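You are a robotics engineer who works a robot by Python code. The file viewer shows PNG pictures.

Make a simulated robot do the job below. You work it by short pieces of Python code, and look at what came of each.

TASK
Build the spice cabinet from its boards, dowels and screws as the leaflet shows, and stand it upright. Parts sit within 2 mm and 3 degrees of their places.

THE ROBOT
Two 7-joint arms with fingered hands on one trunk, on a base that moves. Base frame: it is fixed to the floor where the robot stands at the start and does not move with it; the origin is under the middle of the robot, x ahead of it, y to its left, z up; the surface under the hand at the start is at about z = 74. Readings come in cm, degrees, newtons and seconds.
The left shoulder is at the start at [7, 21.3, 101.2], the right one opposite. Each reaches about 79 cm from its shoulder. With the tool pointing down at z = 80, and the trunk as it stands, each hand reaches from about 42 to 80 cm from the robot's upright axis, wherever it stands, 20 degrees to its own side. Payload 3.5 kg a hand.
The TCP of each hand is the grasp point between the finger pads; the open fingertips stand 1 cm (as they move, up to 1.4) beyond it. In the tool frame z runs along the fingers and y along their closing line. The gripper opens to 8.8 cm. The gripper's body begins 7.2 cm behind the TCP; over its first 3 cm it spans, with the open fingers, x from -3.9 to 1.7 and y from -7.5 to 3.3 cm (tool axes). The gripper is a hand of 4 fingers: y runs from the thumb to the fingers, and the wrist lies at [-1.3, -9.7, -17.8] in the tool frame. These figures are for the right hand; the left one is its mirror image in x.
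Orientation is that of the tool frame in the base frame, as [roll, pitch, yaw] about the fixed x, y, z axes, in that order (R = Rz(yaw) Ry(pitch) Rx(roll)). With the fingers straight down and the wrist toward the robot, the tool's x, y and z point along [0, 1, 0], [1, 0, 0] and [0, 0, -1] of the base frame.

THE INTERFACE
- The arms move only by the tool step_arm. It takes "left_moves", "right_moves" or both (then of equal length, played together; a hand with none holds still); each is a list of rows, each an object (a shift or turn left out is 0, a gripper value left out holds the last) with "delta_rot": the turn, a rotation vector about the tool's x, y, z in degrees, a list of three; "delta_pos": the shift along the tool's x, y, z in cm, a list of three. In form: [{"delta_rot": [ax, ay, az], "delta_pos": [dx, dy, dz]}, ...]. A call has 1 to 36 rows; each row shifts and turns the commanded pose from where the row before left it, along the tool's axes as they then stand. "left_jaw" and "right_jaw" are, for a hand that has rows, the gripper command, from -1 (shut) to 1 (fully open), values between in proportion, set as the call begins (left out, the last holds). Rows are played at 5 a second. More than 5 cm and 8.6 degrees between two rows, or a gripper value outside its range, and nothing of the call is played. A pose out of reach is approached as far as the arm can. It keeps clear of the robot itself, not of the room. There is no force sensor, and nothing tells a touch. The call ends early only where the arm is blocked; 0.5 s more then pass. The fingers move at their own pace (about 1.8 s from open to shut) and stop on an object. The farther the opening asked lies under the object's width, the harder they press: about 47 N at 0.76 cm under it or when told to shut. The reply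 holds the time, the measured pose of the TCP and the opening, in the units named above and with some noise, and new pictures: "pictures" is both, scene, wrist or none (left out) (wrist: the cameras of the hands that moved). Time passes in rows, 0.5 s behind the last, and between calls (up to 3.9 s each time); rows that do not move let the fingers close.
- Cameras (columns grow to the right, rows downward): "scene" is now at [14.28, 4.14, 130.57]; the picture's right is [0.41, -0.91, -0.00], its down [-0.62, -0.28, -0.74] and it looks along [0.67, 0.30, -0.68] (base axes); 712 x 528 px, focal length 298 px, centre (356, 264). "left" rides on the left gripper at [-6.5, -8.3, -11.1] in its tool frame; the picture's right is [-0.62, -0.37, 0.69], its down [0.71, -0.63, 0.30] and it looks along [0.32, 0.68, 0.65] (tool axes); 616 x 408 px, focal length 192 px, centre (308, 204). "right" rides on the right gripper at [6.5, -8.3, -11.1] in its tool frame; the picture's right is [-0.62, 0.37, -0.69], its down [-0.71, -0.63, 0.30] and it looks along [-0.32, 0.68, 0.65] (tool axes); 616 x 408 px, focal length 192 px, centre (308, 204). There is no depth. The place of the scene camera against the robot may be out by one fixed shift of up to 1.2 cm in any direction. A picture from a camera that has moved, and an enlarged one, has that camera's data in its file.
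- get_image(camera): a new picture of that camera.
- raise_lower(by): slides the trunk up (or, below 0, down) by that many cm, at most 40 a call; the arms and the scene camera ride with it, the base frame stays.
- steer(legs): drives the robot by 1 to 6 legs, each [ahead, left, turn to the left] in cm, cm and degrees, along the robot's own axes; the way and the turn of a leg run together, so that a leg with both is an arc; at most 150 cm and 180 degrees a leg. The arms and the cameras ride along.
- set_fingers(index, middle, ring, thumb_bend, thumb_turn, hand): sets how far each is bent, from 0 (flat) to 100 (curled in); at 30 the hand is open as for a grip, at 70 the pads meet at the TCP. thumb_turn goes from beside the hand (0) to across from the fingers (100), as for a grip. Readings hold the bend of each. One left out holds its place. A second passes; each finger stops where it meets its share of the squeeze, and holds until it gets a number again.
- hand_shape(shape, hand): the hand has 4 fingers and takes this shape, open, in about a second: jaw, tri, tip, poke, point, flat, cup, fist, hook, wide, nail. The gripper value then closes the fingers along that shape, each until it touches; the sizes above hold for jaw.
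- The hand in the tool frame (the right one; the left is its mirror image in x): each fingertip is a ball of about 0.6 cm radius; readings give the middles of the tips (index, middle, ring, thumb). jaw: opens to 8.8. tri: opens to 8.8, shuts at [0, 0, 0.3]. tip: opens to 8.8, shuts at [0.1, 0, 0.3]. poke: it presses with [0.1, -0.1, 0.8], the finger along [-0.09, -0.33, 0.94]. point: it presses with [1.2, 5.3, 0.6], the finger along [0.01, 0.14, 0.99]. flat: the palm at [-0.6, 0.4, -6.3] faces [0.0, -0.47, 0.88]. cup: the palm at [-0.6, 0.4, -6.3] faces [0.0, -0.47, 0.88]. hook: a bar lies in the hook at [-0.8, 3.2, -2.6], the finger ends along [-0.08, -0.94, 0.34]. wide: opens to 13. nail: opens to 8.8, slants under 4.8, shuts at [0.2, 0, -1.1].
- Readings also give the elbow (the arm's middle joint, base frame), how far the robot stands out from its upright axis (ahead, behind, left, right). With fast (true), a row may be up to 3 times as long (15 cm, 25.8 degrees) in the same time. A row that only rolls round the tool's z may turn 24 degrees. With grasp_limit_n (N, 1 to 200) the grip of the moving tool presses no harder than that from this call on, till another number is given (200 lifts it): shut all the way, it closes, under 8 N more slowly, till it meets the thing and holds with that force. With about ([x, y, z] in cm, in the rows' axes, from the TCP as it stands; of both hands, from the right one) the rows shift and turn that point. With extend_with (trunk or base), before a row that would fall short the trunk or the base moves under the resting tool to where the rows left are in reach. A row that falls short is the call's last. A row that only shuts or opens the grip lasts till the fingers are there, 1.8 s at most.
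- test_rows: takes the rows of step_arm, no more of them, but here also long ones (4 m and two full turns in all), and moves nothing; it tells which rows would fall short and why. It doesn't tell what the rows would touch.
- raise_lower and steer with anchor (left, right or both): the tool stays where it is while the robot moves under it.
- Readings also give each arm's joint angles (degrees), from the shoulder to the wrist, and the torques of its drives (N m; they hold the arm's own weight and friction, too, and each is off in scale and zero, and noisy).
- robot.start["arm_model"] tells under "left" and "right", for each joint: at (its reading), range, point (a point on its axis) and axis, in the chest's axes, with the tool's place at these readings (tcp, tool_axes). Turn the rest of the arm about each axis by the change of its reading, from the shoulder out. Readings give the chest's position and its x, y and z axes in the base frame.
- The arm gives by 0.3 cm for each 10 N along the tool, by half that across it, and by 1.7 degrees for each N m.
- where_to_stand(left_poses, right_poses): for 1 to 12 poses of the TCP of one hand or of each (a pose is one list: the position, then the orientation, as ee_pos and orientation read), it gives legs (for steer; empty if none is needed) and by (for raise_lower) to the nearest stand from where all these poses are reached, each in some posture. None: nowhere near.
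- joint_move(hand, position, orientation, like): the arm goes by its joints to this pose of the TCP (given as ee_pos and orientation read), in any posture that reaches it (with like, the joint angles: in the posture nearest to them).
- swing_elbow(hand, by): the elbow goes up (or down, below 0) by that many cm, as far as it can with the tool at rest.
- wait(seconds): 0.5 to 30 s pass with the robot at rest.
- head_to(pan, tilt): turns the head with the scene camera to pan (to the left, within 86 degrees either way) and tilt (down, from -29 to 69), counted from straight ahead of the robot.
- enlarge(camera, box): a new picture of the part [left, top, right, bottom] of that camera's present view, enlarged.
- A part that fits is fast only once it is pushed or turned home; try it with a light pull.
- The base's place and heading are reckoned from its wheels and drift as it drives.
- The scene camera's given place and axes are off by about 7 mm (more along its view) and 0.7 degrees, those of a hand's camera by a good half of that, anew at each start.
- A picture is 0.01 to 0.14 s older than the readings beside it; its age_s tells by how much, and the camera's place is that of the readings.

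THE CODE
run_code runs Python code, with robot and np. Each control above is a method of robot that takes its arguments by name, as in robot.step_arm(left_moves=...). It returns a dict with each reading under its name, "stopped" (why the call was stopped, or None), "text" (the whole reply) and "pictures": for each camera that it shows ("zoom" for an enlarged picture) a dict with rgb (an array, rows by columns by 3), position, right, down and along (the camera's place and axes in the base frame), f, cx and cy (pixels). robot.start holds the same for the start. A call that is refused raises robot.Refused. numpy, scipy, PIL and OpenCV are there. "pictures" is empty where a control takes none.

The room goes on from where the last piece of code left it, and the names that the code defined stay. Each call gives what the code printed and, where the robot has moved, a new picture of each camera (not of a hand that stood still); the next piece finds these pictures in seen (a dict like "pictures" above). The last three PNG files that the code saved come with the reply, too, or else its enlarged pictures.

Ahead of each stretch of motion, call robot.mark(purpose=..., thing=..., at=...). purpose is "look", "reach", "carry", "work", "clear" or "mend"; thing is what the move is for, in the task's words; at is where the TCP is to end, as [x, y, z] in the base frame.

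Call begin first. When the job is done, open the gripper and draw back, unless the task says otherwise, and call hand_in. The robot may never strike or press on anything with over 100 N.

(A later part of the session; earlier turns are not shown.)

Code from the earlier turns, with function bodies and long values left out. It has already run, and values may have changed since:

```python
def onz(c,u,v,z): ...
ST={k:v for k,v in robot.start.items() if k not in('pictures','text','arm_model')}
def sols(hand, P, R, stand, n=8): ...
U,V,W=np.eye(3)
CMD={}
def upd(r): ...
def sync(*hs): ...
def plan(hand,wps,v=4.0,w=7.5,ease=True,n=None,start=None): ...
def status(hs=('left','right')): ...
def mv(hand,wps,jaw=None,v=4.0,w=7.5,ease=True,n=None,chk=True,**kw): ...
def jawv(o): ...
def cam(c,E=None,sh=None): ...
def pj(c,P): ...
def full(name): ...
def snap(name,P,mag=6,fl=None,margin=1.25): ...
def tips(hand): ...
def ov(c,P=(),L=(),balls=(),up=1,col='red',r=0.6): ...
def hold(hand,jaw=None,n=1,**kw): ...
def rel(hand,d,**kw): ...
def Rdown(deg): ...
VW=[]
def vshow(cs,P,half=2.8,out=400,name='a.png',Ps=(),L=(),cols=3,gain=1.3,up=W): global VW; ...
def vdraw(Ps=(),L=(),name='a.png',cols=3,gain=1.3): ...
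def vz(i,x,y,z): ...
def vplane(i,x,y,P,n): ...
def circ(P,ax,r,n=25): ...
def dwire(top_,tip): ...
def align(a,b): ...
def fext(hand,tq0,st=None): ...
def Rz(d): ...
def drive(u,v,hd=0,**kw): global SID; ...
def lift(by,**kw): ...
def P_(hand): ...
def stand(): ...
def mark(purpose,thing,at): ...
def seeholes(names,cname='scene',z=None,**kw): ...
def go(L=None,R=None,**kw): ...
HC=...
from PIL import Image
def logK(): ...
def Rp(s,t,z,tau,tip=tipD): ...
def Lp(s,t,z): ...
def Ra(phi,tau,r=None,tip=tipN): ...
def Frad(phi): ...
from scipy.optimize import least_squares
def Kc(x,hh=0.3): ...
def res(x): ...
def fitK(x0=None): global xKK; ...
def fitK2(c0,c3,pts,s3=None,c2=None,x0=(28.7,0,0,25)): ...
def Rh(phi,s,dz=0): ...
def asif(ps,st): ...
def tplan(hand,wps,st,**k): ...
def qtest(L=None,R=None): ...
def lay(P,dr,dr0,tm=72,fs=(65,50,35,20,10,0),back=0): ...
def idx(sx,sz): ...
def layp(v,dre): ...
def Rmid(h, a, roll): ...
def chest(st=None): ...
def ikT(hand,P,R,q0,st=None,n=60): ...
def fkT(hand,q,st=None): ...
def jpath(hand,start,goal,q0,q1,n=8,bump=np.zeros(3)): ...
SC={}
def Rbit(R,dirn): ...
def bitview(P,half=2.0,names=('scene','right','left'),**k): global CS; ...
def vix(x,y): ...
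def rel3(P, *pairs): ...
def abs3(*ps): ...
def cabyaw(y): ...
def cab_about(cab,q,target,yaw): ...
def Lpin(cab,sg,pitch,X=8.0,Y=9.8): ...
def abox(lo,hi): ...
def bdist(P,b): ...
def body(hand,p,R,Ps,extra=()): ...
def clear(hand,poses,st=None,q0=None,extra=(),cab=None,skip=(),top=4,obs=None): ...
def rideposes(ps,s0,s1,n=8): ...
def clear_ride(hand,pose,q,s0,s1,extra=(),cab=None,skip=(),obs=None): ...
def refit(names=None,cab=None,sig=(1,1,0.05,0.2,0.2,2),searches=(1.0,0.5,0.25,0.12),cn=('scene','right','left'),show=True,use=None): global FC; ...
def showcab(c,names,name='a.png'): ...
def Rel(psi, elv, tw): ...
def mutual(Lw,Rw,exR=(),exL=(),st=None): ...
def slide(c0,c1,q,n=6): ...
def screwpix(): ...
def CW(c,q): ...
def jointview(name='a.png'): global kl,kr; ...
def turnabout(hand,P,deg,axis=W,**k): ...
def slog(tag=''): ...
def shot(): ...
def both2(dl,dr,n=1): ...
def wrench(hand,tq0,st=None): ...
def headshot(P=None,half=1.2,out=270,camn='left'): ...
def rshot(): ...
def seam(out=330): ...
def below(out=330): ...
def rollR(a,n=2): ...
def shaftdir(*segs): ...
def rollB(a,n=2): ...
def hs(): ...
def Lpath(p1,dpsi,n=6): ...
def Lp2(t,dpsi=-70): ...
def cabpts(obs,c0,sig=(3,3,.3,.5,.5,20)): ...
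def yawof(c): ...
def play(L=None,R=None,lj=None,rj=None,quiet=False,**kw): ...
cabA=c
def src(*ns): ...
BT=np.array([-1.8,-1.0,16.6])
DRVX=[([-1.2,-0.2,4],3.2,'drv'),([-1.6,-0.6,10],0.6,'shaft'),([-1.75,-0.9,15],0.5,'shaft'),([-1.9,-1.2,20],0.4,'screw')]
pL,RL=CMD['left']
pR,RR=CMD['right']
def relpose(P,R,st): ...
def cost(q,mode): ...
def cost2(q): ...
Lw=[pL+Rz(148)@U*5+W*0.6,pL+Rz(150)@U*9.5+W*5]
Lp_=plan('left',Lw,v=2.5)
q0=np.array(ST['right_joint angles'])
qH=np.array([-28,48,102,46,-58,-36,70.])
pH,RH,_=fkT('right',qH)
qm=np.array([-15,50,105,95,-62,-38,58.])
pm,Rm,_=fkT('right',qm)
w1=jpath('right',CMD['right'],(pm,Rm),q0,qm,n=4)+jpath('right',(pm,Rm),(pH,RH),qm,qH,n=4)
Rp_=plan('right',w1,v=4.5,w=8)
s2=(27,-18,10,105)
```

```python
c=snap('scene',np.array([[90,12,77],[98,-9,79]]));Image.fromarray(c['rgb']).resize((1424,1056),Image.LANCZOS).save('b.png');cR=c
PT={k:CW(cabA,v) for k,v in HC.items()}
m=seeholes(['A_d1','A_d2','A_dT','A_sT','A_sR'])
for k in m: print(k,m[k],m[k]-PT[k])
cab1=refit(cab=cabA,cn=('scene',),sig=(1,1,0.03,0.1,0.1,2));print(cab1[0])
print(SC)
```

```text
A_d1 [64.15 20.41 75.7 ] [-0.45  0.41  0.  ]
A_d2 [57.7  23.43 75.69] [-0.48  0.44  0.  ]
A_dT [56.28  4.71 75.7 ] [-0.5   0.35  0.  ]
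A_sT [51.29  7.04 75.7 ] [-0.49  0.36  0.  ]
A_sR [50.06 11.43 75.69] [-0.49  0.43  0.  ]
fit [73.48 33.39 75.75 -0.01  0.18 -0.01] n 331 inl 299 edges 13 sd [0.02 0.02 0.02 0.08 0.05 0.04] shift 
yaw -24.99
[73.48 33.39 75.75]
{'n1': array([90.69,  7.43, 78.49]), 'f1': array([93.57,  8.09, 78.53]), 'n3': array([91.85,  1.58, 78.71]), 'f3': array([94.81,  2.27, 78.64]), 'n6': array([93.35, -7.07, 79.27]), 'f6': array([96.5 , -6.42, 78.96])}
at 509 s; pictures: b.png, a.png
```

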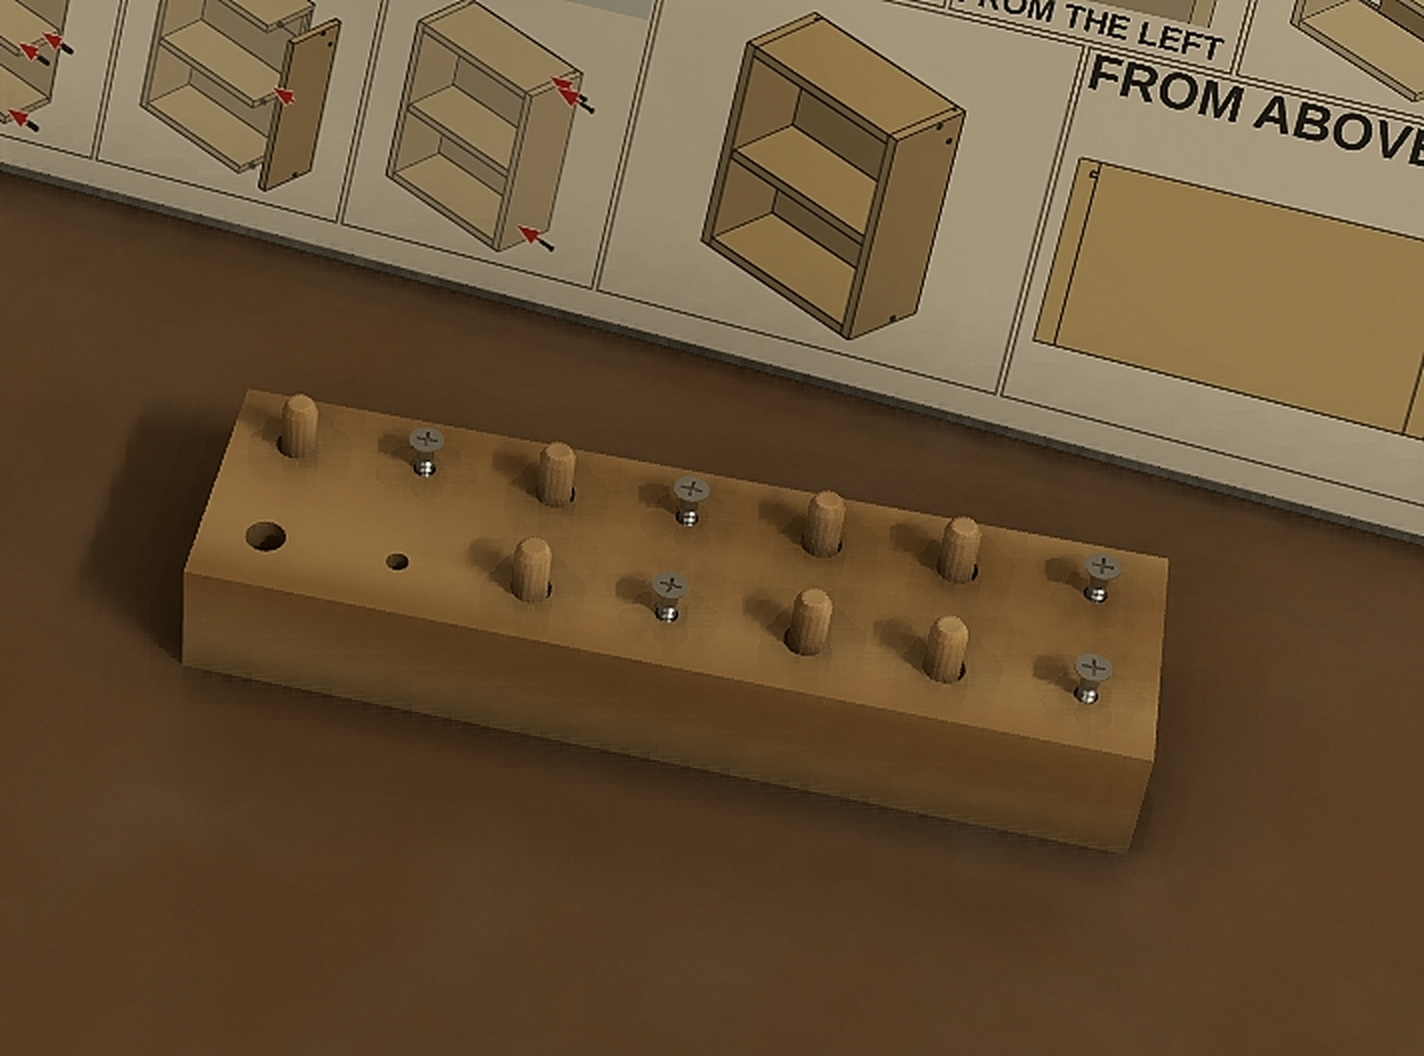

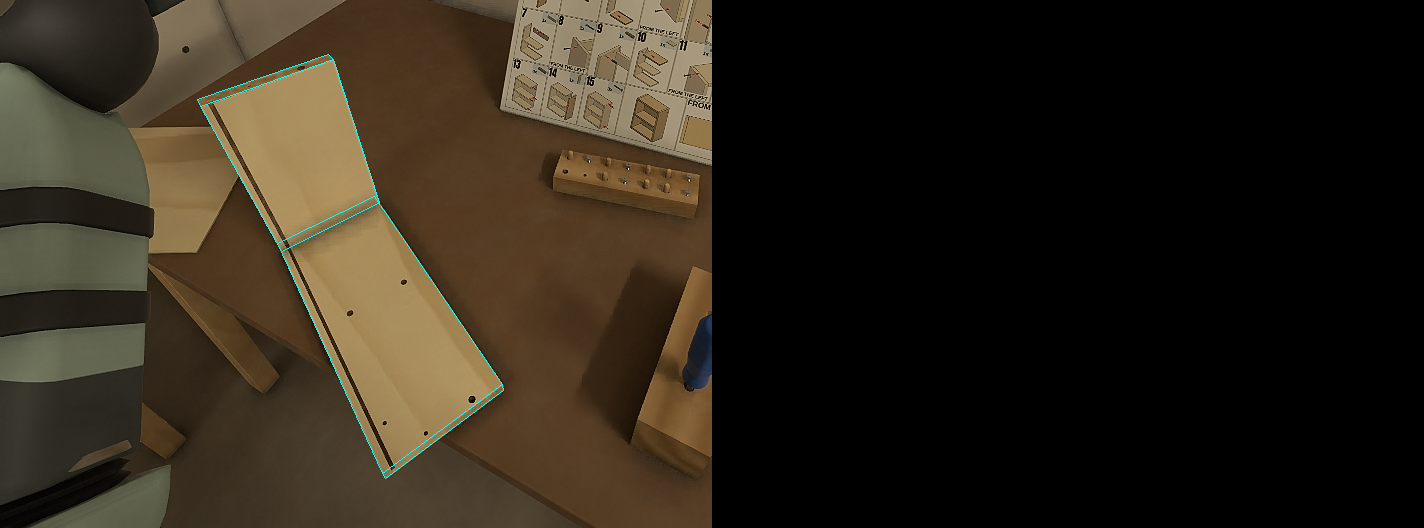

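```python
CAB=cab1
k=cam(cR);g=lambda x,y,z:onz(k,(x+.5)/2-.5,(y+.5)/2-.5,z)
DW={n:g(*p,78.7) for n,p in dict(f0=(300,401),n2=(533,544),f2=(557,449),f4=(827,497),n4=(814,595),f5=(961,523),n5=(949,622)).items()}
for n in DW: print(n,DW[n])
print('holes',g(265,536,77.25),g(397,562,77.25))
SC={n:g(*p,78.4) for n,p in dict(f1=(427,438),f3=(691,489),n3=(670,584),f6=(1102,566),n6=(1093,666)).items()};print(SC)
NM=np.array([-0.22,0,-1.13])
def nailpose(P,yw,dz=0): R=Rdown(yw);return (np.array([P[0],P[1],78.05+dz])-R@NM,R)
q0=np.array(ST['left_joint angles'])
for yw in (-30,-20,50):
    tg=nailpose(DW['f0'],yw,5);print(yw,[(a,b.astype(int).tolist(),c.tolist()) for a,b,c in sols('left',*tg,stand(),n=8)][:3])
tg=nailpose(DW['f0'],-28,5)
Lp_=plan('left',[(tg[0]+[-2,0,12],tg[1]),tg],v=4.5,w=8);print(len(Lp_),qtest(Lp_));clear('left',Lp_)
```

```text
f0 [92.67 10.78 78.7 ]
n2 [91.02  4.34 78.7 ]
f2 [93.96  5.02 78.7 ]
f4 [95.35 -0.83 78.7 ]
n4 [92.44 -1.58 78.7 ]
f5 [95.96 -3.7  78.7 ]
n5 [93.04 -4.39 78.7 ]
holes [89.77 10.2  77.25] [90.42  7.25 77.25]
{'f1': array([93.21,  7.85, 78.4 ]), 'f3': array([94.47,  1.99, 78.4 ]), 'n3': array([91.58,  1.34, 78.4 ]), 'f6': array([96.44, -6.76, 78.4 ]), 'n6': array([93.54, -7.43, 78.4 ])}
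-30 [(31, [97, 14, 56, 33, 33, -36, -85], [57.0, 14.0, 107.0]), (29, [100, 7, -4, 31, -35, -35, -17], [58.0, 13.0, 107.0])]
-20 [(40, [99, 17, 55, 43, 33, -24, -73], [57.0, 16.0, 108.0]), (33, [108, 10, 16, 49, -5, -29, -36], [57.0, 13.0, 111.0]), (24, [105, 1, -16, 42, -36, -23, -4], [58.0, 10.0, 110.0])]
50 [(15, [86, 0, 119, 17, 59, 56, -58], [59.0, 7.0, 105.0]), (12, [101, -11, 16, 33, 50, -29, 11], [59.0, 3.0, 108.0]), (6, [107, -17, -9, 47, 21, -36, 41], [59.0, 1.0, 111.0])]
20 (True, 'every row is in reach ')
left ikerr 0.0 [(2.1, 'rack', 'tcp', 19), (3.6, 'leaf', 'hand', 19), (6.8, 'table', 'tcp', 19), (11.2, 'bot', 'fore', 19)] q [102, 16, 41, 43, 18, -34, -67]
at 509 s; pictures: scene
```

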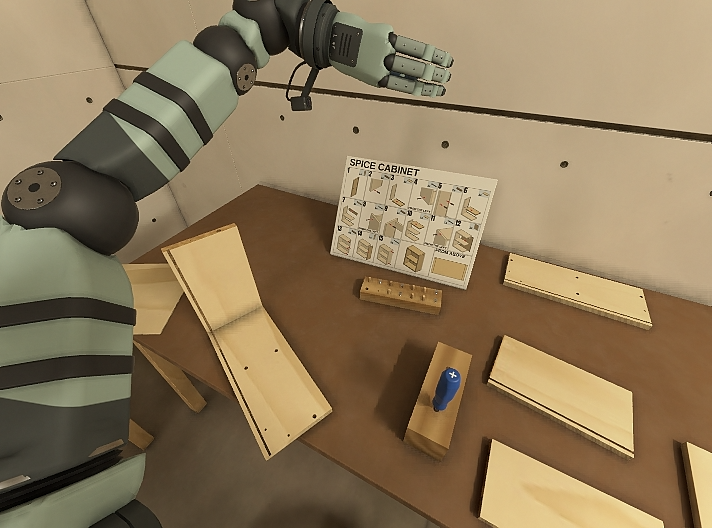

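```python
tg=nailpose(DW['f0'],-8,2.5)
Lp_=plan('left',[(tg[0]+[-1.5,0,10],tg[1]),tg],v=4.5,w=8);print(len(Lp_),qtest(Lp_));clear('left',Lp_)
mark('reach','dowel',nailpose(DW['f0'],-8)[0])
upd(robot.hand_shape(shape='nail',hand='left'))
go(Lp_,lj=jawv(1.9),grasp_limit_n=5)
print(ST['left_fingertips'],tips('left'))
bitview(DW['f0']+W*0.8,half=3,names=('scene','left'),Ps=[DW['f0'],*tips('left')[[0,3]]])
```

```text
21 (True, 'every row is in reach ')
left ikerr 0.0 [(-0.4, 'rack', 'tcp', 20), (4.0, 'leaf', 'hand', 20), (4.3, 'table', 'tcp', 20), (12.7, 'bot', 'fore', 19)] q [100, 18, 52, 51, 31, -13, -59]
left at [92.66 11.63 79.36] dev [-0.04  0.63 -0.06] rot [ 0.4 -0.3 -0.5] open 2.04 q [101, 19, 51, 52, 30, -13, -59]
[[-0.16, 1.57, -1.15], [0.71, -0.23, -3.93], [2.16, -0.68, -4.58], [-0.22, -1.57, -1.21]] [[94.18 11.23 80.51]
 [92.52 12.34 83.29]
 [92.28 13.84 83.95]
 [91.07 11.64 80.56]]
at 516 s; pictures: scene, left, a.png
```

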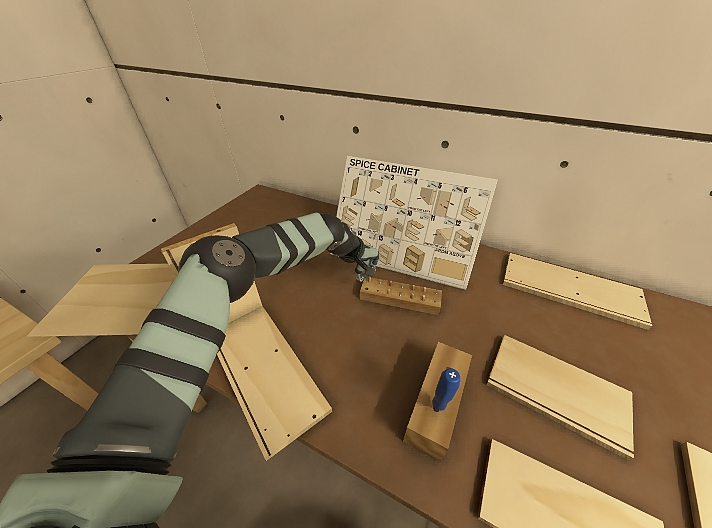

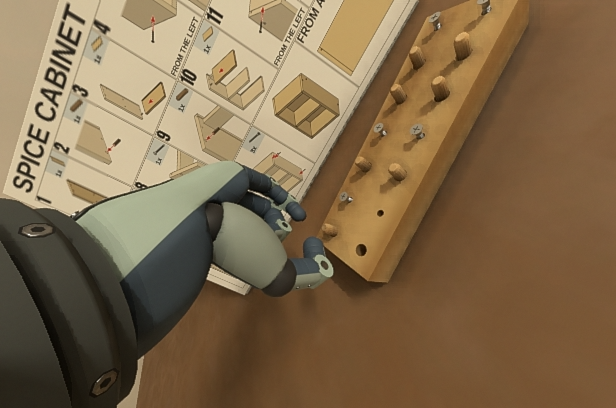

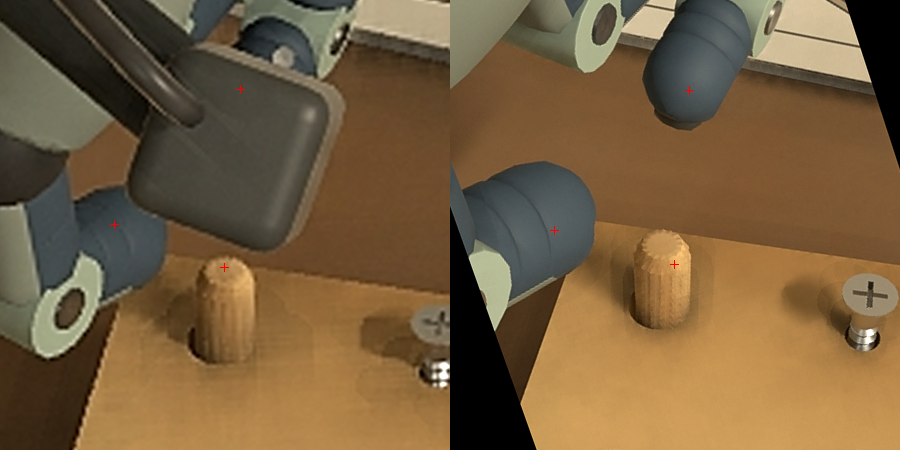

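```python
sync('left')
print(vz(1,661,245,78.7),vz(1,661+4,245+8,78.7), vz(1,662,316,77.25), vz(0,225,268,78.7))
cL=snap('left',np.array([[89,12,77],[95,0,79]]));Image.fromarray(cL['rgb']).resize((1232,816),Image.LANCZOS).save('b.png')
ov(cL,P=[DW[k] for k in DW]+[SC[k] for k in SC]+[np.array([89.77,10.2,77.25]),np.array([90.42,7.25,77.25])],balls=list(tips('left')),up=2).save('b.png')
```

```text
[92.92 11.1  78.7 ] [92.81 10.99 78.7 ] [92.82 11.05 77.25] [92.66 10.77 78.7 ]
at 516 s; pictures: b.png
```

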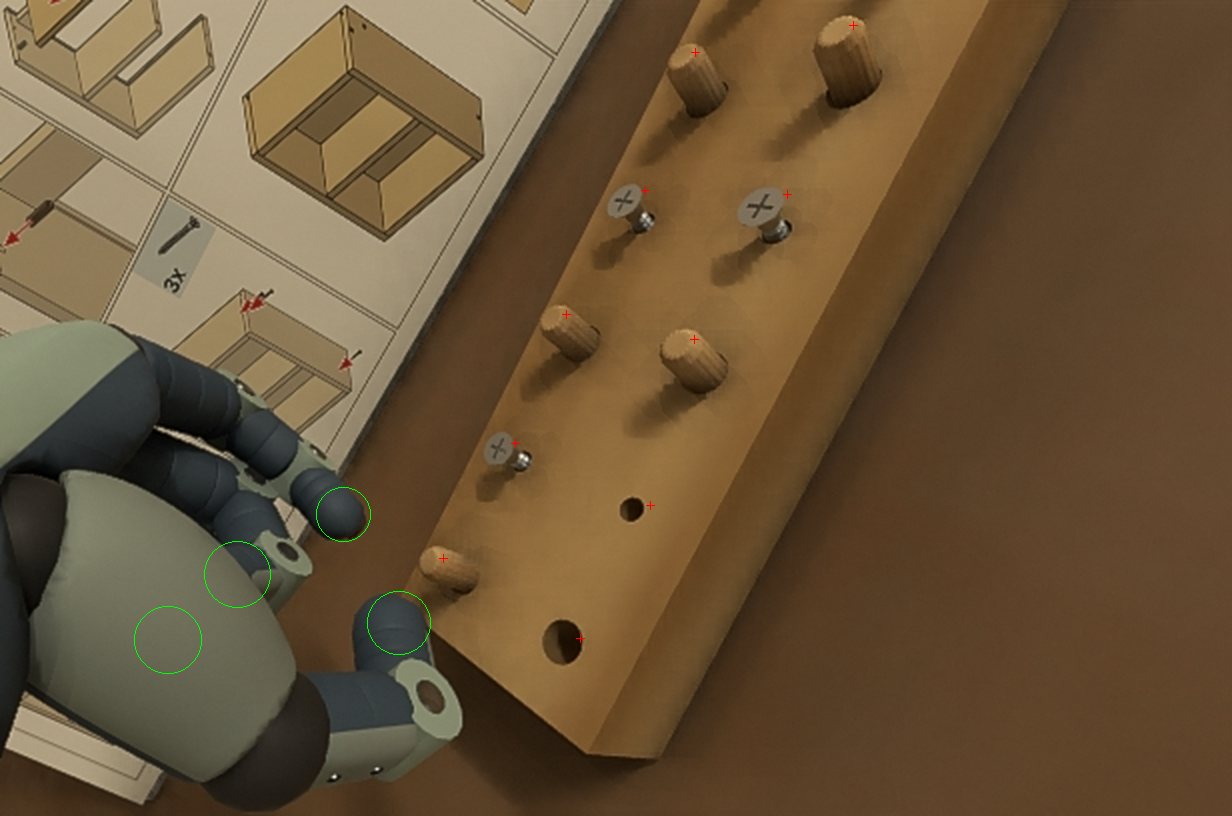

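```python
P0=np.array([92.78,10.92,78.7]);NM=np.array([-0.19,0,-1.18])
tg=nailpose(P0,-8);p=CMD['left'][0]
mv('left',[(tg[0]+W*1.7,tg[1]),tg],v=1.0)
print(tips('left')[[0,3]].mean(0))
bitview(P0-W*0.3,half=2.2,names=('scene','left'),Ps=[P0,*tips('left')[[0,3]]])
```

```text
left at [92.72 11.16 76.88] dev [-0.08  0.05  0.01] rot [ 0.2  0.4 -0.2] open 2.04 q [96, 18, 54, 49, 31, -11, -61]
[92.7  10.97 78.06]
at 517 s; pictures: scene, left, a.png
```

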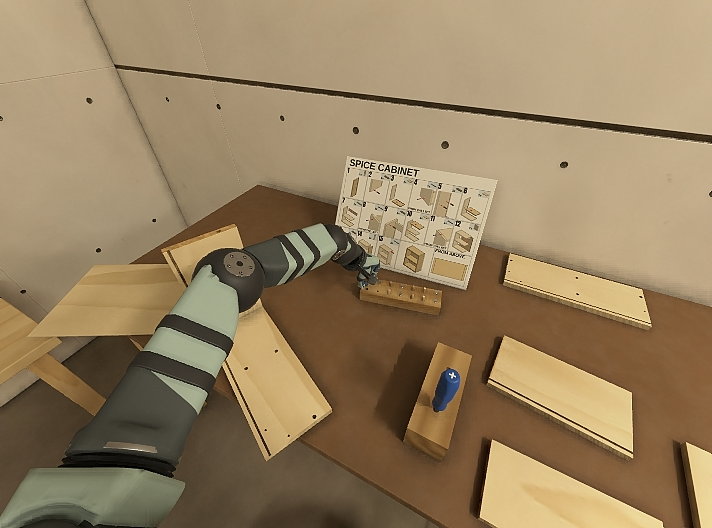

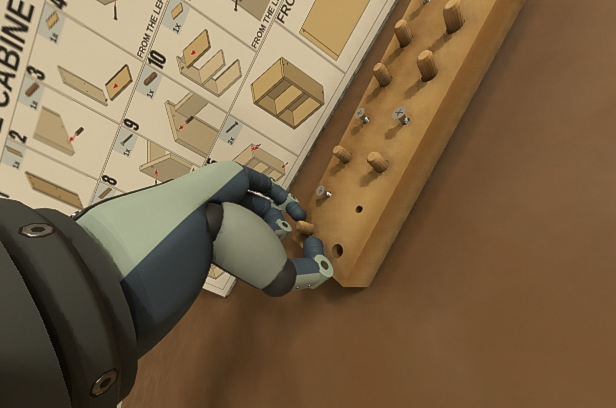

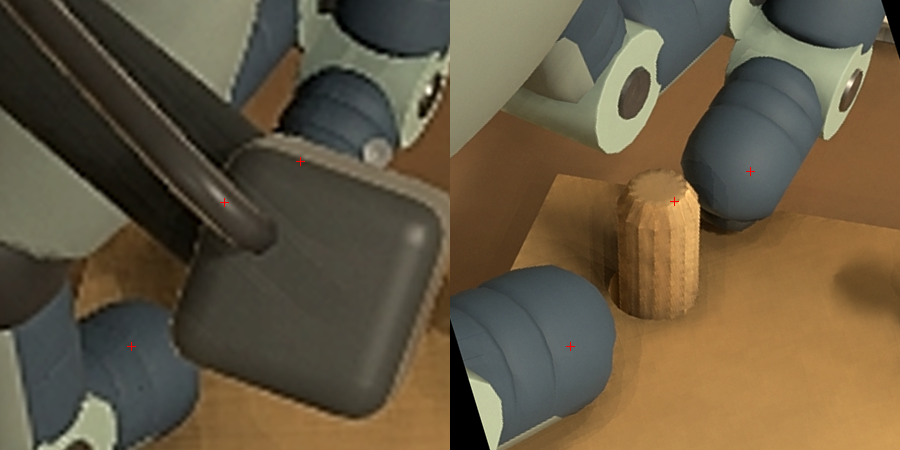

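```python
hold('left',-1,n=1,grasp_limit_n=5);print(ST['left_fingertips'])
d1=CW(CAB,HC['A_d1']);d2=CW(CAB,HC['A_d2'])
mark('carry','dowel',d1+W*1.0)
rel('left',W*3.2,n=4,ease=False);print(ST['left_fingertips'])
p,R=P_('left');bitview(p+R@[0,-0.3,-0.3],half=2.2,names=('scene','left'),Ps=list(tips('left')[[0,3]]))
```

```text
left at [92.74 11.14 76.89] dev [-0.07  0.03  0.02] rot [ 0.1  0.3 -0.2] open 0.36 q [96, 18, 54, 49, 31, -11, -61]
[[-0.23, 0.67, -0.96], [0.71, -0.27, -4.31], [2.1, -0.56, -5.02], [-0.19, -1.02, -1.18]]
left at [92.78 11.14 80.  ] dev [-0.03  0.03 -0.07] rot [ 0.2  0.4 -0.1] open 0.32 q [100, 18, 54, 51, 34, -12, -60]
[[-0.21, 0.59, -1.03], [0.69, -0.28, -4.39], [2.13, -0.51, -5.03], [-0.19, -1.02, -1.18]]
at 520 s; pictures: scene, left, a.png
```

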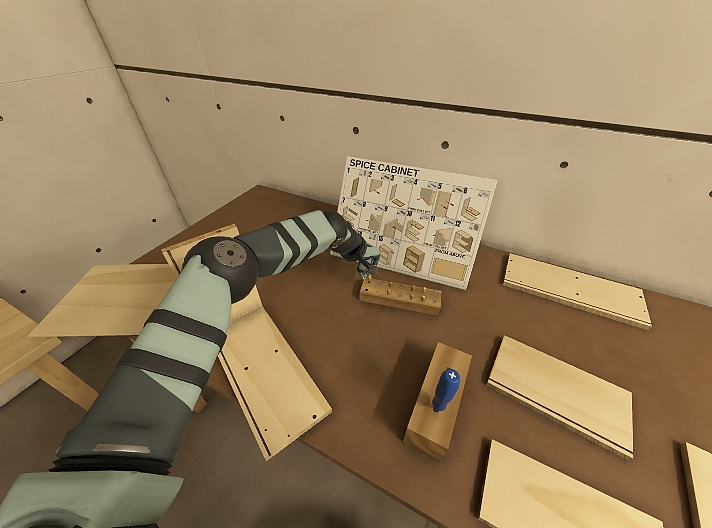

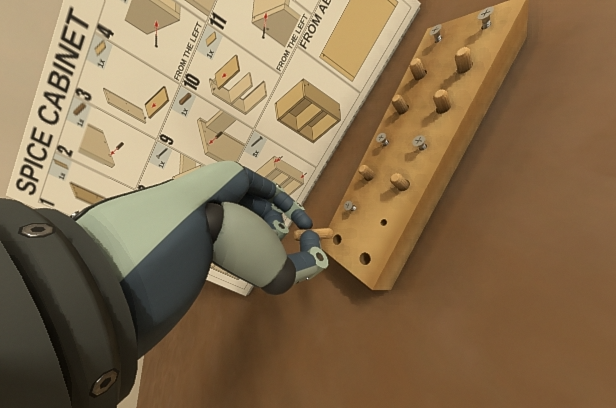

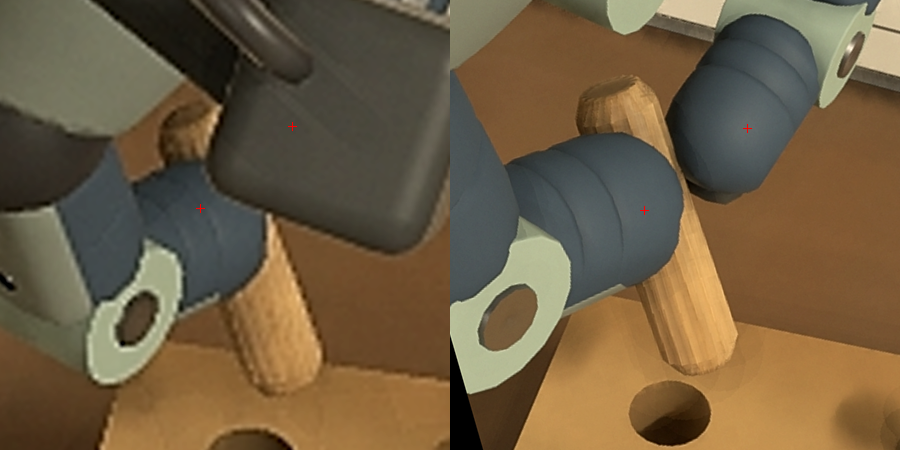

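```python
LOFF=np.array([-0.0,0,0])
def dowfit(hand,pairs,x0=None,shift=0.12):
    # pairs: list of (top_px, bottom_px) in VW mosaic; returns top, tip in tool frame
    p,R=P_(hand);mid=np.array(ST[hand+'_fingertips'])[[0,3]].mean(0)
    def ends(x):
        a=np.array([x[3],x[4],1.]);a/=np.linalg.norm(a);return x[:3]-3*a,x[:3],a
    def res(x):
        t,b,a=ends(x);r=[]
        for j,pr in enumerate(pairs):
            i=vix(*[q for q in pr if q is not None][0]);v=VW[i];s=v['f']/np.linalg.norm(p-v['p']);sh=x[5+2*j:7+2*j]
            for Q,px in zip((t,b),pr):
                if px is not None: r+=list(((pj(v,p+R@Q)[0]+v['off']-px)/s+sh)/0.04)
            r+=list(sh/(shift if v['src']!='scene' else 0.3))
        d=mid-b;r+=list((d-a*(d@a))/0.12)
        return np.array(r)
    so=least_squares(res,np.r_[0,-0.3,1.2,0,0,np.zeros(2*len(pairs))]);t,b,a=ends(so.x)
    print('tip',b,'axis',a,'tilt world %.1f'%np.degrees(np.arccos(-(R@a)[2])),'shifts',so.x[5:],'maxres %.1f'%np.abs(so.fun).max());return b,a
dt,da=dowfit('left',[((190,118),(290,378)),((610,90),(702,360))])
p,R=P_('left');vdraw(L=dwire(p+R@(dt-3*da),p+R@dt))
def dowpose(P,yw,dt,da): R=Rdown(yw);R=align(R@da,-W)@R;return (np.array(P)-R@dt,R)
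for yw in (0,15,30):
    tg=dowpose(d1+W*1.2,yw,dt,da);Lp_=plan('left',[CMD['left'][0]+[-6,1,3],(tg[0]+W*4,tg[1]),tg]);print(yw,len(Lp_),qtest(Lp_));clear('left',Lp_)
```

```text
tip [-0.88 -0.55  0.78] axis [-0.42 -0.06  0.9 ] tilt world 25.3 shifts [ 0.03  0.25 -0.26  0.06] maxres 2.2
0 11 (True, 'every row is in reach ')
left ikerr 0.0 [(1.3, 'A', 'tcp', 10), (1.4, 'rack', 'tcp', 0), (3.0, 'table', 'tcp', 10), (5.6, 'leaf', 'hand', 0)] q [122, 58, 37, 133, 53, 50, -46]
15 11 (True, 'every row is in reach ')
left ikerr 0.0 [(1.3, 'A', 'tcp', 10), (1.4, 'rack', 'tcp', 0), (3.0, 'table', 'tcp', 10), (5.6, 'leaf', 'hand', 0)] q [127, 24, 20, 131, 56, 41, 0]
30 11 (True, 'every row is in reach ')
left ikerr 0.0 [(1.3, 'A', 'tcp', 10), (1.4, 'rack', 'tcp', 0), (3.0, 'table', 'tcp', 10), (5.6, 'leaf', 'hand', 0)] q [127, 10, 17, 126, 57, 27, 22]
at 520 s; pictures: scene, a.png
```

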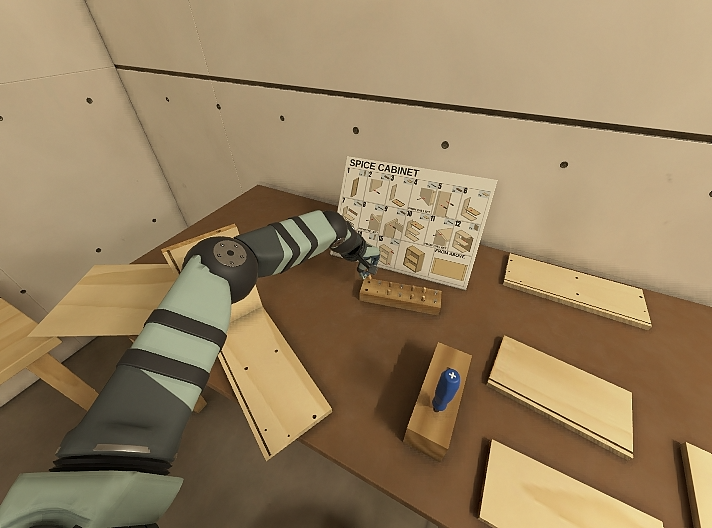

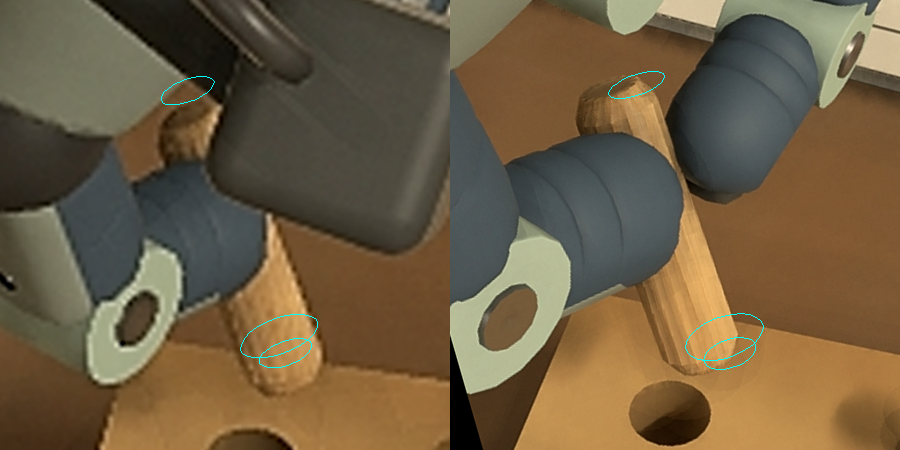

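```python
EYE=cam(full('scene'))['position'];print(EYE)
def sight(hand,p,R,q,P,eye=None,extra=()):
    eye=EYE if eye is None else eye;sx=1 if hand=='right' else -1
    ex=[([0.2*sx,-1.3,-1.3],0.8,'th1'),([0.2*sx,-3.2,-2.3],1.0,'th2'),([0.2*sx,-3.5,-5],1.6,'th3'),([0.2*sx,1.5,-1.5],0.7,'ix')]+list(extra)
    B,r,n=body(hand,p,R,fkT(hand,q)[2],ex);B,r,n=B[1:],r[1:]*np.where(r[1:]>4,0.85,1),n[1:]
    d=eye-P;d/=np.linalg.norm(d);t=np.maximum((B-P)@d,0);e=np.linalg.norm(B-P-np.outer(t,d),axis=1)-r;j=np.argsort(e)[:2];return [(round(float(e[i]),1),n[i]) for i in j]
for nm,D in (('d1',d1),('d2',d2)):
  for yw in (-45,-30,-15,0,15,30,50,70,90):
    tg=dowpose(D+W*0.5,yw,dt,da);s=sols('left',*tg,stand(),n=6)
    if s: print(nm,yw,s[0][0],s[0][1].astype(int).tolist(),sight('left',*tg,s[0][1],D))
    else: print(nm,yw,None)
```

```text
[ 39.67 -13.43 135.68]
d1 -45 21 [130, 24, -31, 123, -53, 16, -105] [(-0.5, 'hand'), (0.9, 'th1')]
d1 -30 16 [129, 17, -30, 128, -49, 31, -91] [(-0.4, 'hand'), (0.5, 'palm')]
d1 -15 12 [129, 8, -26, 132, -36, 44, -65] [(-0.3, 'hand'), (-0.2, 'palm')]
d1 0 12 [130, 43, 18, 132, 36, 49, -42] [(-0.8, 'palm'), (-0.3, 'palm2')]
d1 15 14 [129, 8, 7, 130, 39, 39, 5] [(-2.2, 'wrist'), (-1.9, 'palm2')]
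d1 30 19 [126, 5, 13, 125, 52, 26, 23] [(-3.1, 'wrist'), (-1.8, 'palm2')]
d1 50 23 [124, 0, 15, 117, 57, 6, 37] [(-0.4, 'th2'), (-0.0, 'th1')]
d1 70 20 [121, -3, 13, 106, 58, -14, 45] [(0.2, 'th1'), (0.4, 'th2')]
d1 90 16 [118, -7, 6, 95, 55, -34, 53] [(0.5, 'th1'), (0.7, 'hand')]
d2 -45 16 [134, 34, -42, 128, -58, 9, -119] [(-0.5, 'hand'), (1.0, 'th1')]
d2 -30 10 [134, 32, -40, 134, -56, 24, -111] [(-0.5, 'hand'), (0.8, 'th1')]
d2 -15 6 [131, 26, -37, 138, -53, 41, -97] [(-0.4, 'hand'), (0.1, 'palm')]
d2 0 4 [128, 9, -33, 140, -38, 54, -60] [(-0.5, 'palm'), (-0.3, 'hand')]
d2 15 4 [130, 6, -10, 140, 21, 52, -1] [(-1.0, 'palm2'), (-0.9, 'palm')]
d2 30 7 [128, 6, 3, 137, 47, 38, 27] [(-3.3, 'wrist'), (-2.3, 'palm2')]
d2 50 14 [126, 3, 8, 130, 54, 17, 43] [(-1.0, 'wrist'), (-0.9, 'palm2')]
d2 70 23 [125, 1, 8, 121, 54, -3, 51] [(0.0, 'th2'), (0.1, 'th1')]
d2 90 22 [123, -1, 4, 111, 51, -23, 59] [(0.3, 'th1'), (0.6, 'hand')]
at 520 s; pictures: none, as the robot has not moved
```

```python
tg=dowpose(d1+W*0.9,-22,dt,da);Lp_=plan('left',[CMD['left'][0]+[-6,1,3],(tg[0]+W*3.5,tg[1]),tg],v=3.5);clear('left',Lp_)
go(Lp_);print(ST['left_fingertips'])
p,R=P_('left');bitview(d1+W*1.3,half=2.4,names=('scene','left'),L=dwire(p+R@(dt-3*da),p+R@dt)+[circ(d1,W,0.4)])
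```

```text
left ikerr 0.0 [(1.0, 'A', 'tcp', 11), (1.3, 'rack', 'tcp', 0), (2.7, 'table', 'tcp', 11), (5.4, 'leaf', 'hand', 0)] q [111, 83, 50, 132, 31, 37, -103]
left at [64.51 20.53 77.88] dev [-0.22 -0.08  0.09] rot [-0.1  0.2  0.1] open 0.2 q [123, 82, 37, 132, 30, 37, -101]
[[-0.21, 0.59, -1.03], [0.67, -0.31, -4.6], [2.11, -0.45, -5.13], [-0.21, -1.06, -1.13]]
at 522 s; pictures: scene, left, a.png
```

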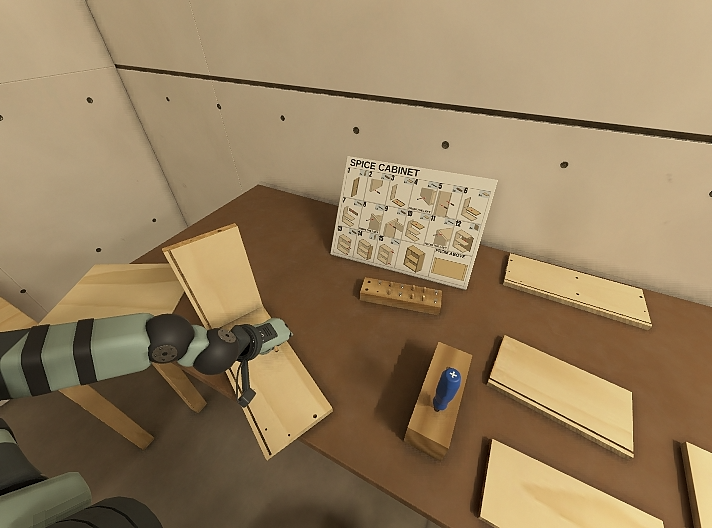

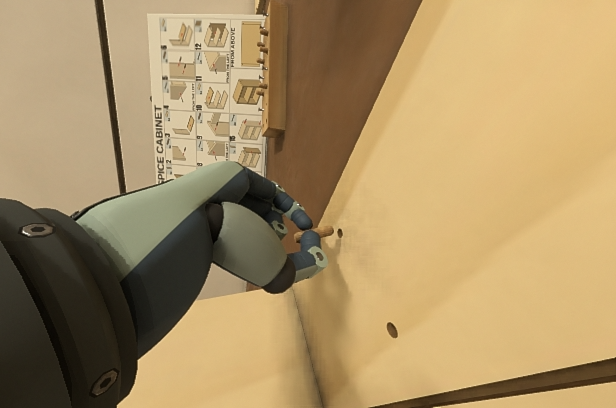

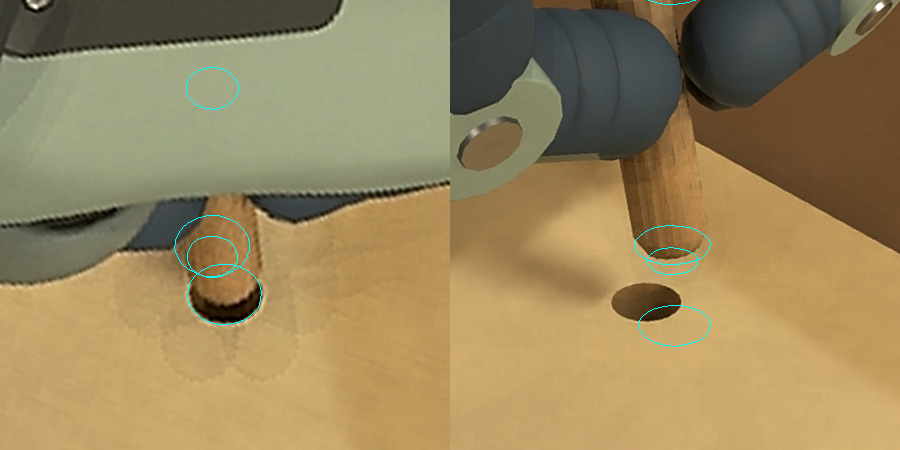

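```python
d=rel3(d1,((226,286),(225,295)),((672,247),(646,302)))
a=shaftdir(((226,286),(224,200)),((672,247),(648,20)))
print('axis tool',R.T@(-a), 'prev',da)
p,R=P_('left');c=snap('left',np.array([p+R@dt,p+R@(dt-3*da)]));vshow([c],p+R@(dt-1.5*da),half=2,out=600,L=dwire(p+R@(dt-3*da),p+R@dt))
```

```text
rel [ 0.35  0.5  -1.02] res [ 0.  0. -0. -0.]
axis [0.09 0.15 0.98] tilt 10.1
axis tool [-0.57 -0.08  0.82] prev [-0.42 -0.06  0.9 ]
at 522 s; pictures: a.png
```

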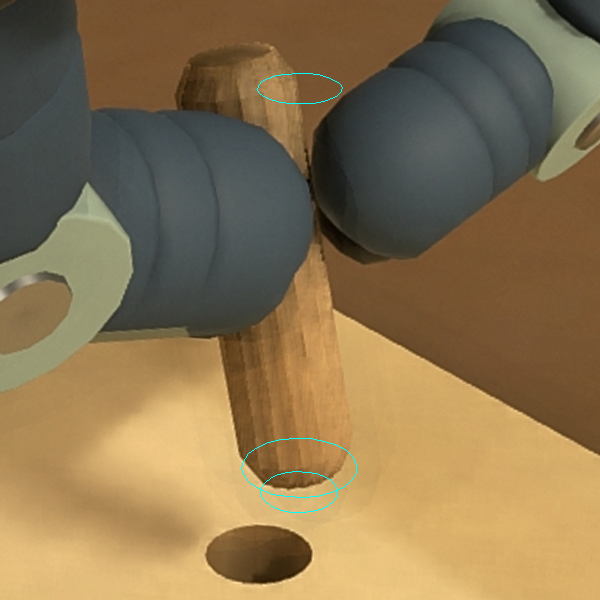

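```python
def tipmove(hand,tipw,a,d,**k):
    # turn so that axis a (pointing up) becomes vertical, about tipw, and shift by d
    p,R=CMD[hand];pm,Rm=P_(hand);Q=align(a,W);piv=tipw+(p-pm);return mv(hand,[(piv+Q@(p-piv)+d,Q@R)],**k)
tipw=vz(1,646,302,d1[2])-d;print(tipw,R.T@(tipw-p))
tipw=p+R@np.array([-1.2,-0.45,0.65])
tipmove('left',tipw,a,d+W*0.3,n=3);print(ST['left_fingertips'])
bitview(d1+W*1.0,half=2.0,names=('scene','left'),L=[circ(d1,W,0.4)])
```

```text
Traceback (most recent call last):
  File "code258", line 4, in <module>
    tipw=vz(1,646,302,d1[2])-d;print(tipw,R.T@(tipw-p))
         ~~^^^^^^^^^^^^^^^^^
  File "code39", line 24, in vz
    def vz(i,x,y,z): v,a,b=vo(i,x,y);return onz(cam(v),a,b,z)
                           ~~^^^^^^^
  File "code39", line 22, in vo
    def vo(i,x,y): return (VW[i],x-VW[i]['off'][0],y-VW[i]['off'][1])
                           ~~^^^
IndexError: list index out of range
at 522 s; pictures: none, as the robot has not moved
```

```python
p,R=P_('left');tipw=p+R@np.array([-1.3,-0.42,0.62])
tipmove('left',tipw,a,d+W*0.3,n=3);print(ST['left_fingertips'])
bitview(d1+W*1.0,half=2.0,names=('scene','left'),L=[circ(d1,W,0.4)])
```

```text
left at [64.93 20.8  77.3 ] dev [-0.05 -0.12  0.08] rot [-0.  -0.   0.2] open 0.2 q [116, 80, 34, 134, 11, 50, -118]
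[[-0.21, 0.59, -1.03], [0.67, -0.31, -4.6], [2.11, -0.45, -5.13], [-0.21, -1.06, -1.13]]
at 524 s; pictures: scene, left, a.png
```

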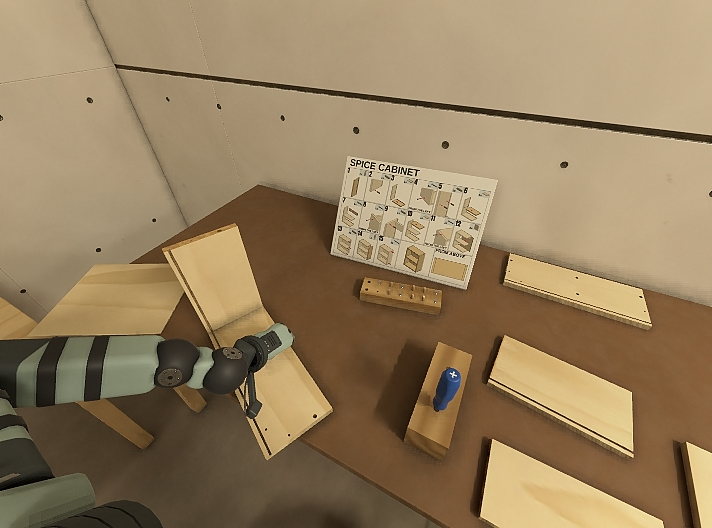

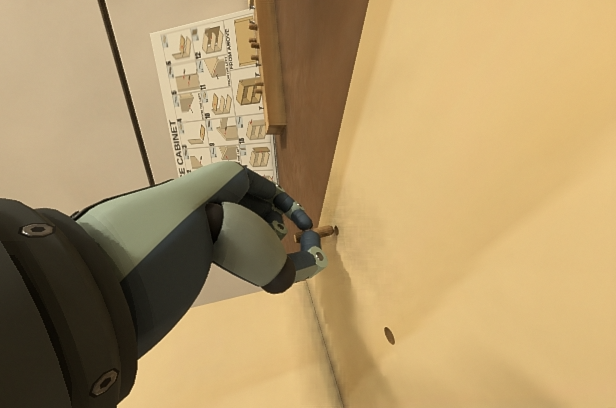

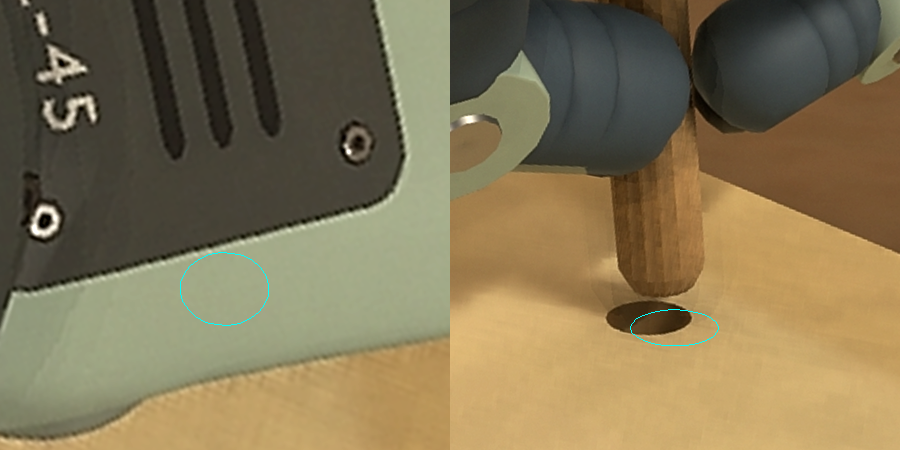

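```python
v=VW[1];rt=v['M'][:,0];p=CMD['left'][0]
mv('left',[p-rt*0.13-W*0.25,p-rt*0.13-W*0.85],n=3,ease=False);print(ST['left_fingertips'])
bitview(d1+W*1.0,half=2.0,names=('left',),L=[circ(d1,W,0.4)])
```

```text
left at [64.93 20.87 76.46] dev [ 0.01 -0.17  0.09] rot [ 0.2 -0.   0.2] open 0.3 q [114, 79, 33, 134, 7, 50, -121]
[[-0.21, 0.59, -1.03], [0.77, -0.27, -4.48], [2.11, -0.45, -5.13], [-0.17, -1.01, -1.22]]
at 525 s; pictures: scene, left, a.png
```

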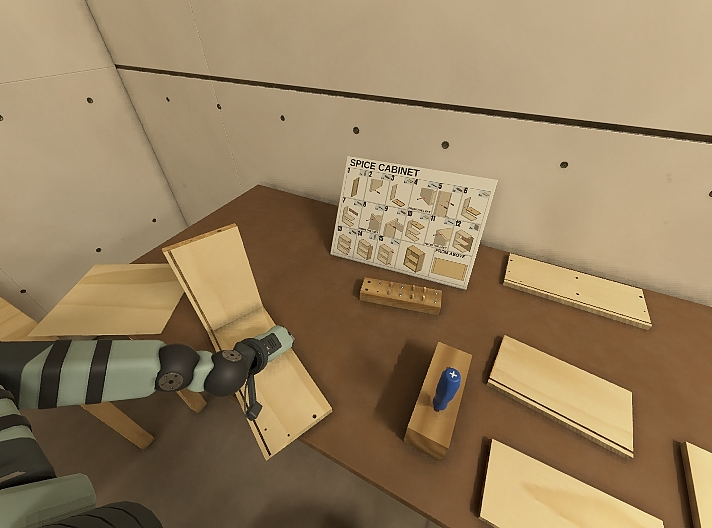

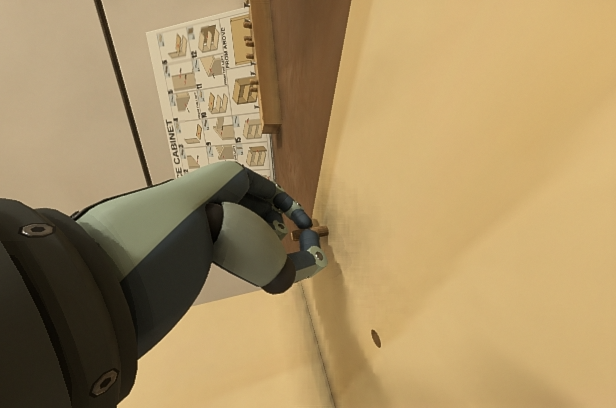

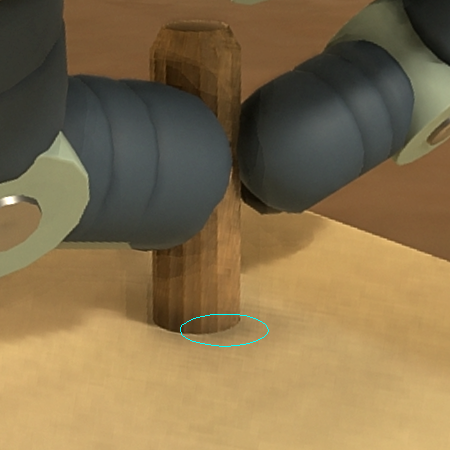

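```python
def proud(i,top,base,z0):
    B=vz(i,*base,z0);n=VW[i]['M'][:,2]*[1,1,0];T=vplane(i,*top,B,n/np.linalg.norm(n));print('base',B,'proud %.2f'%(T[2]-z0));return B
B=proud(0,(195,25),(196,319),d1[2])
mark('work','dowel',CMD['left'][0]-W*0.7)
hold('left',-1,n=1,grasp_limit_n=18,quiet=True);tq=np.array(ST['left_joint torques']);print(ST['left_fingertips'])
rel('left',-W*0.7,n=2,ease=False);print(ST['left_fingertips'],fext('left',tq))
bitview(d1+W*1.0,half=2.0,names=('left',),L=[circ(B,W,0.4)])
```

```text
base [64.22 20.73 75.78] proud 2.74
[[-0.21, 0.59, -1.03], [0.73, -0.29, -4.9], [2.1, -0.44, -5.41], [-0.24, -0.9, -1.21]]
left at [64.81 20.95 76.07] dev [-0.1  -0.09  0.4 ] rot [ 0.  -0.3  0.4] open 0.26 q [112, 79, 33, 133, 4, 50, -122]
[[-0.21, 0.59, -1.03], [0.66, -0.2, -4.9], [2.03, -0.35, -5.53], [-0.22, -0.99, -1.25]] [-4.36  2.79  9.12]
at 527 s; pictures: scene, left, a.png
```

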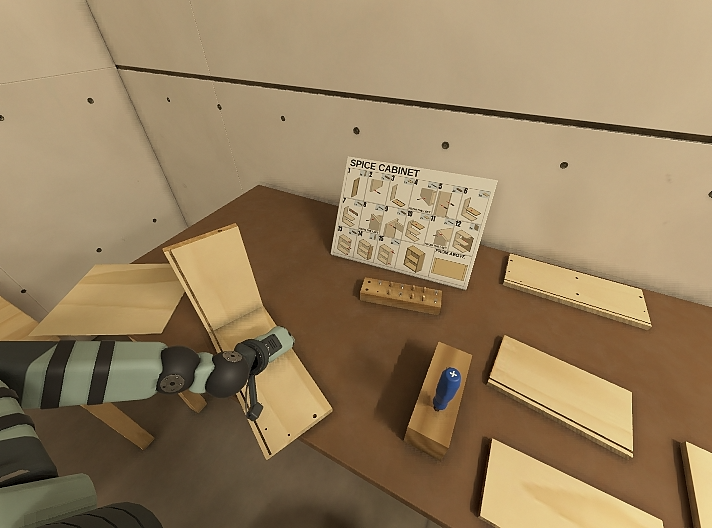

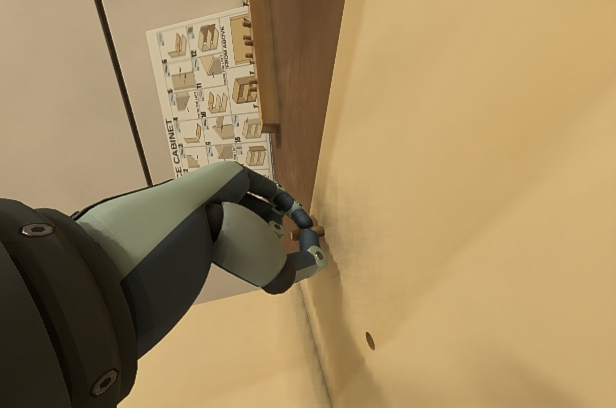

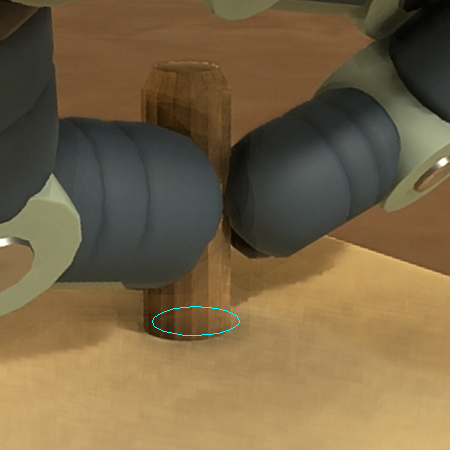

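```python
proud(0,(186,66),(187,328),d1[2])
rel('left',-W*0.8,n=2,ease=False);print(ST['left_fingertips'],fext('left',tq))
bitview(d1+W*1.0,half=2.0,names=('left',),L=[circ(B,W,0.4)])
```

```text
base [64.01 20.7  75.78] proud 2.41
left at [64.77 20.92 75.41] dev [-0.15 -0.12  0.54] rot [-0.  -0.4  0.3] open 0.35 q [111, 78, 32, 132, 0, 50, -124]
[[-0.21, 0.59, -1.03], [0.66, -0.2, -4.9], [2.03, -0.35, -5.53], [-0.09, -0.96, -1.24]] [-3.4   3.52 12.16]
at 527 s; pictures: scene, left, a.png
```

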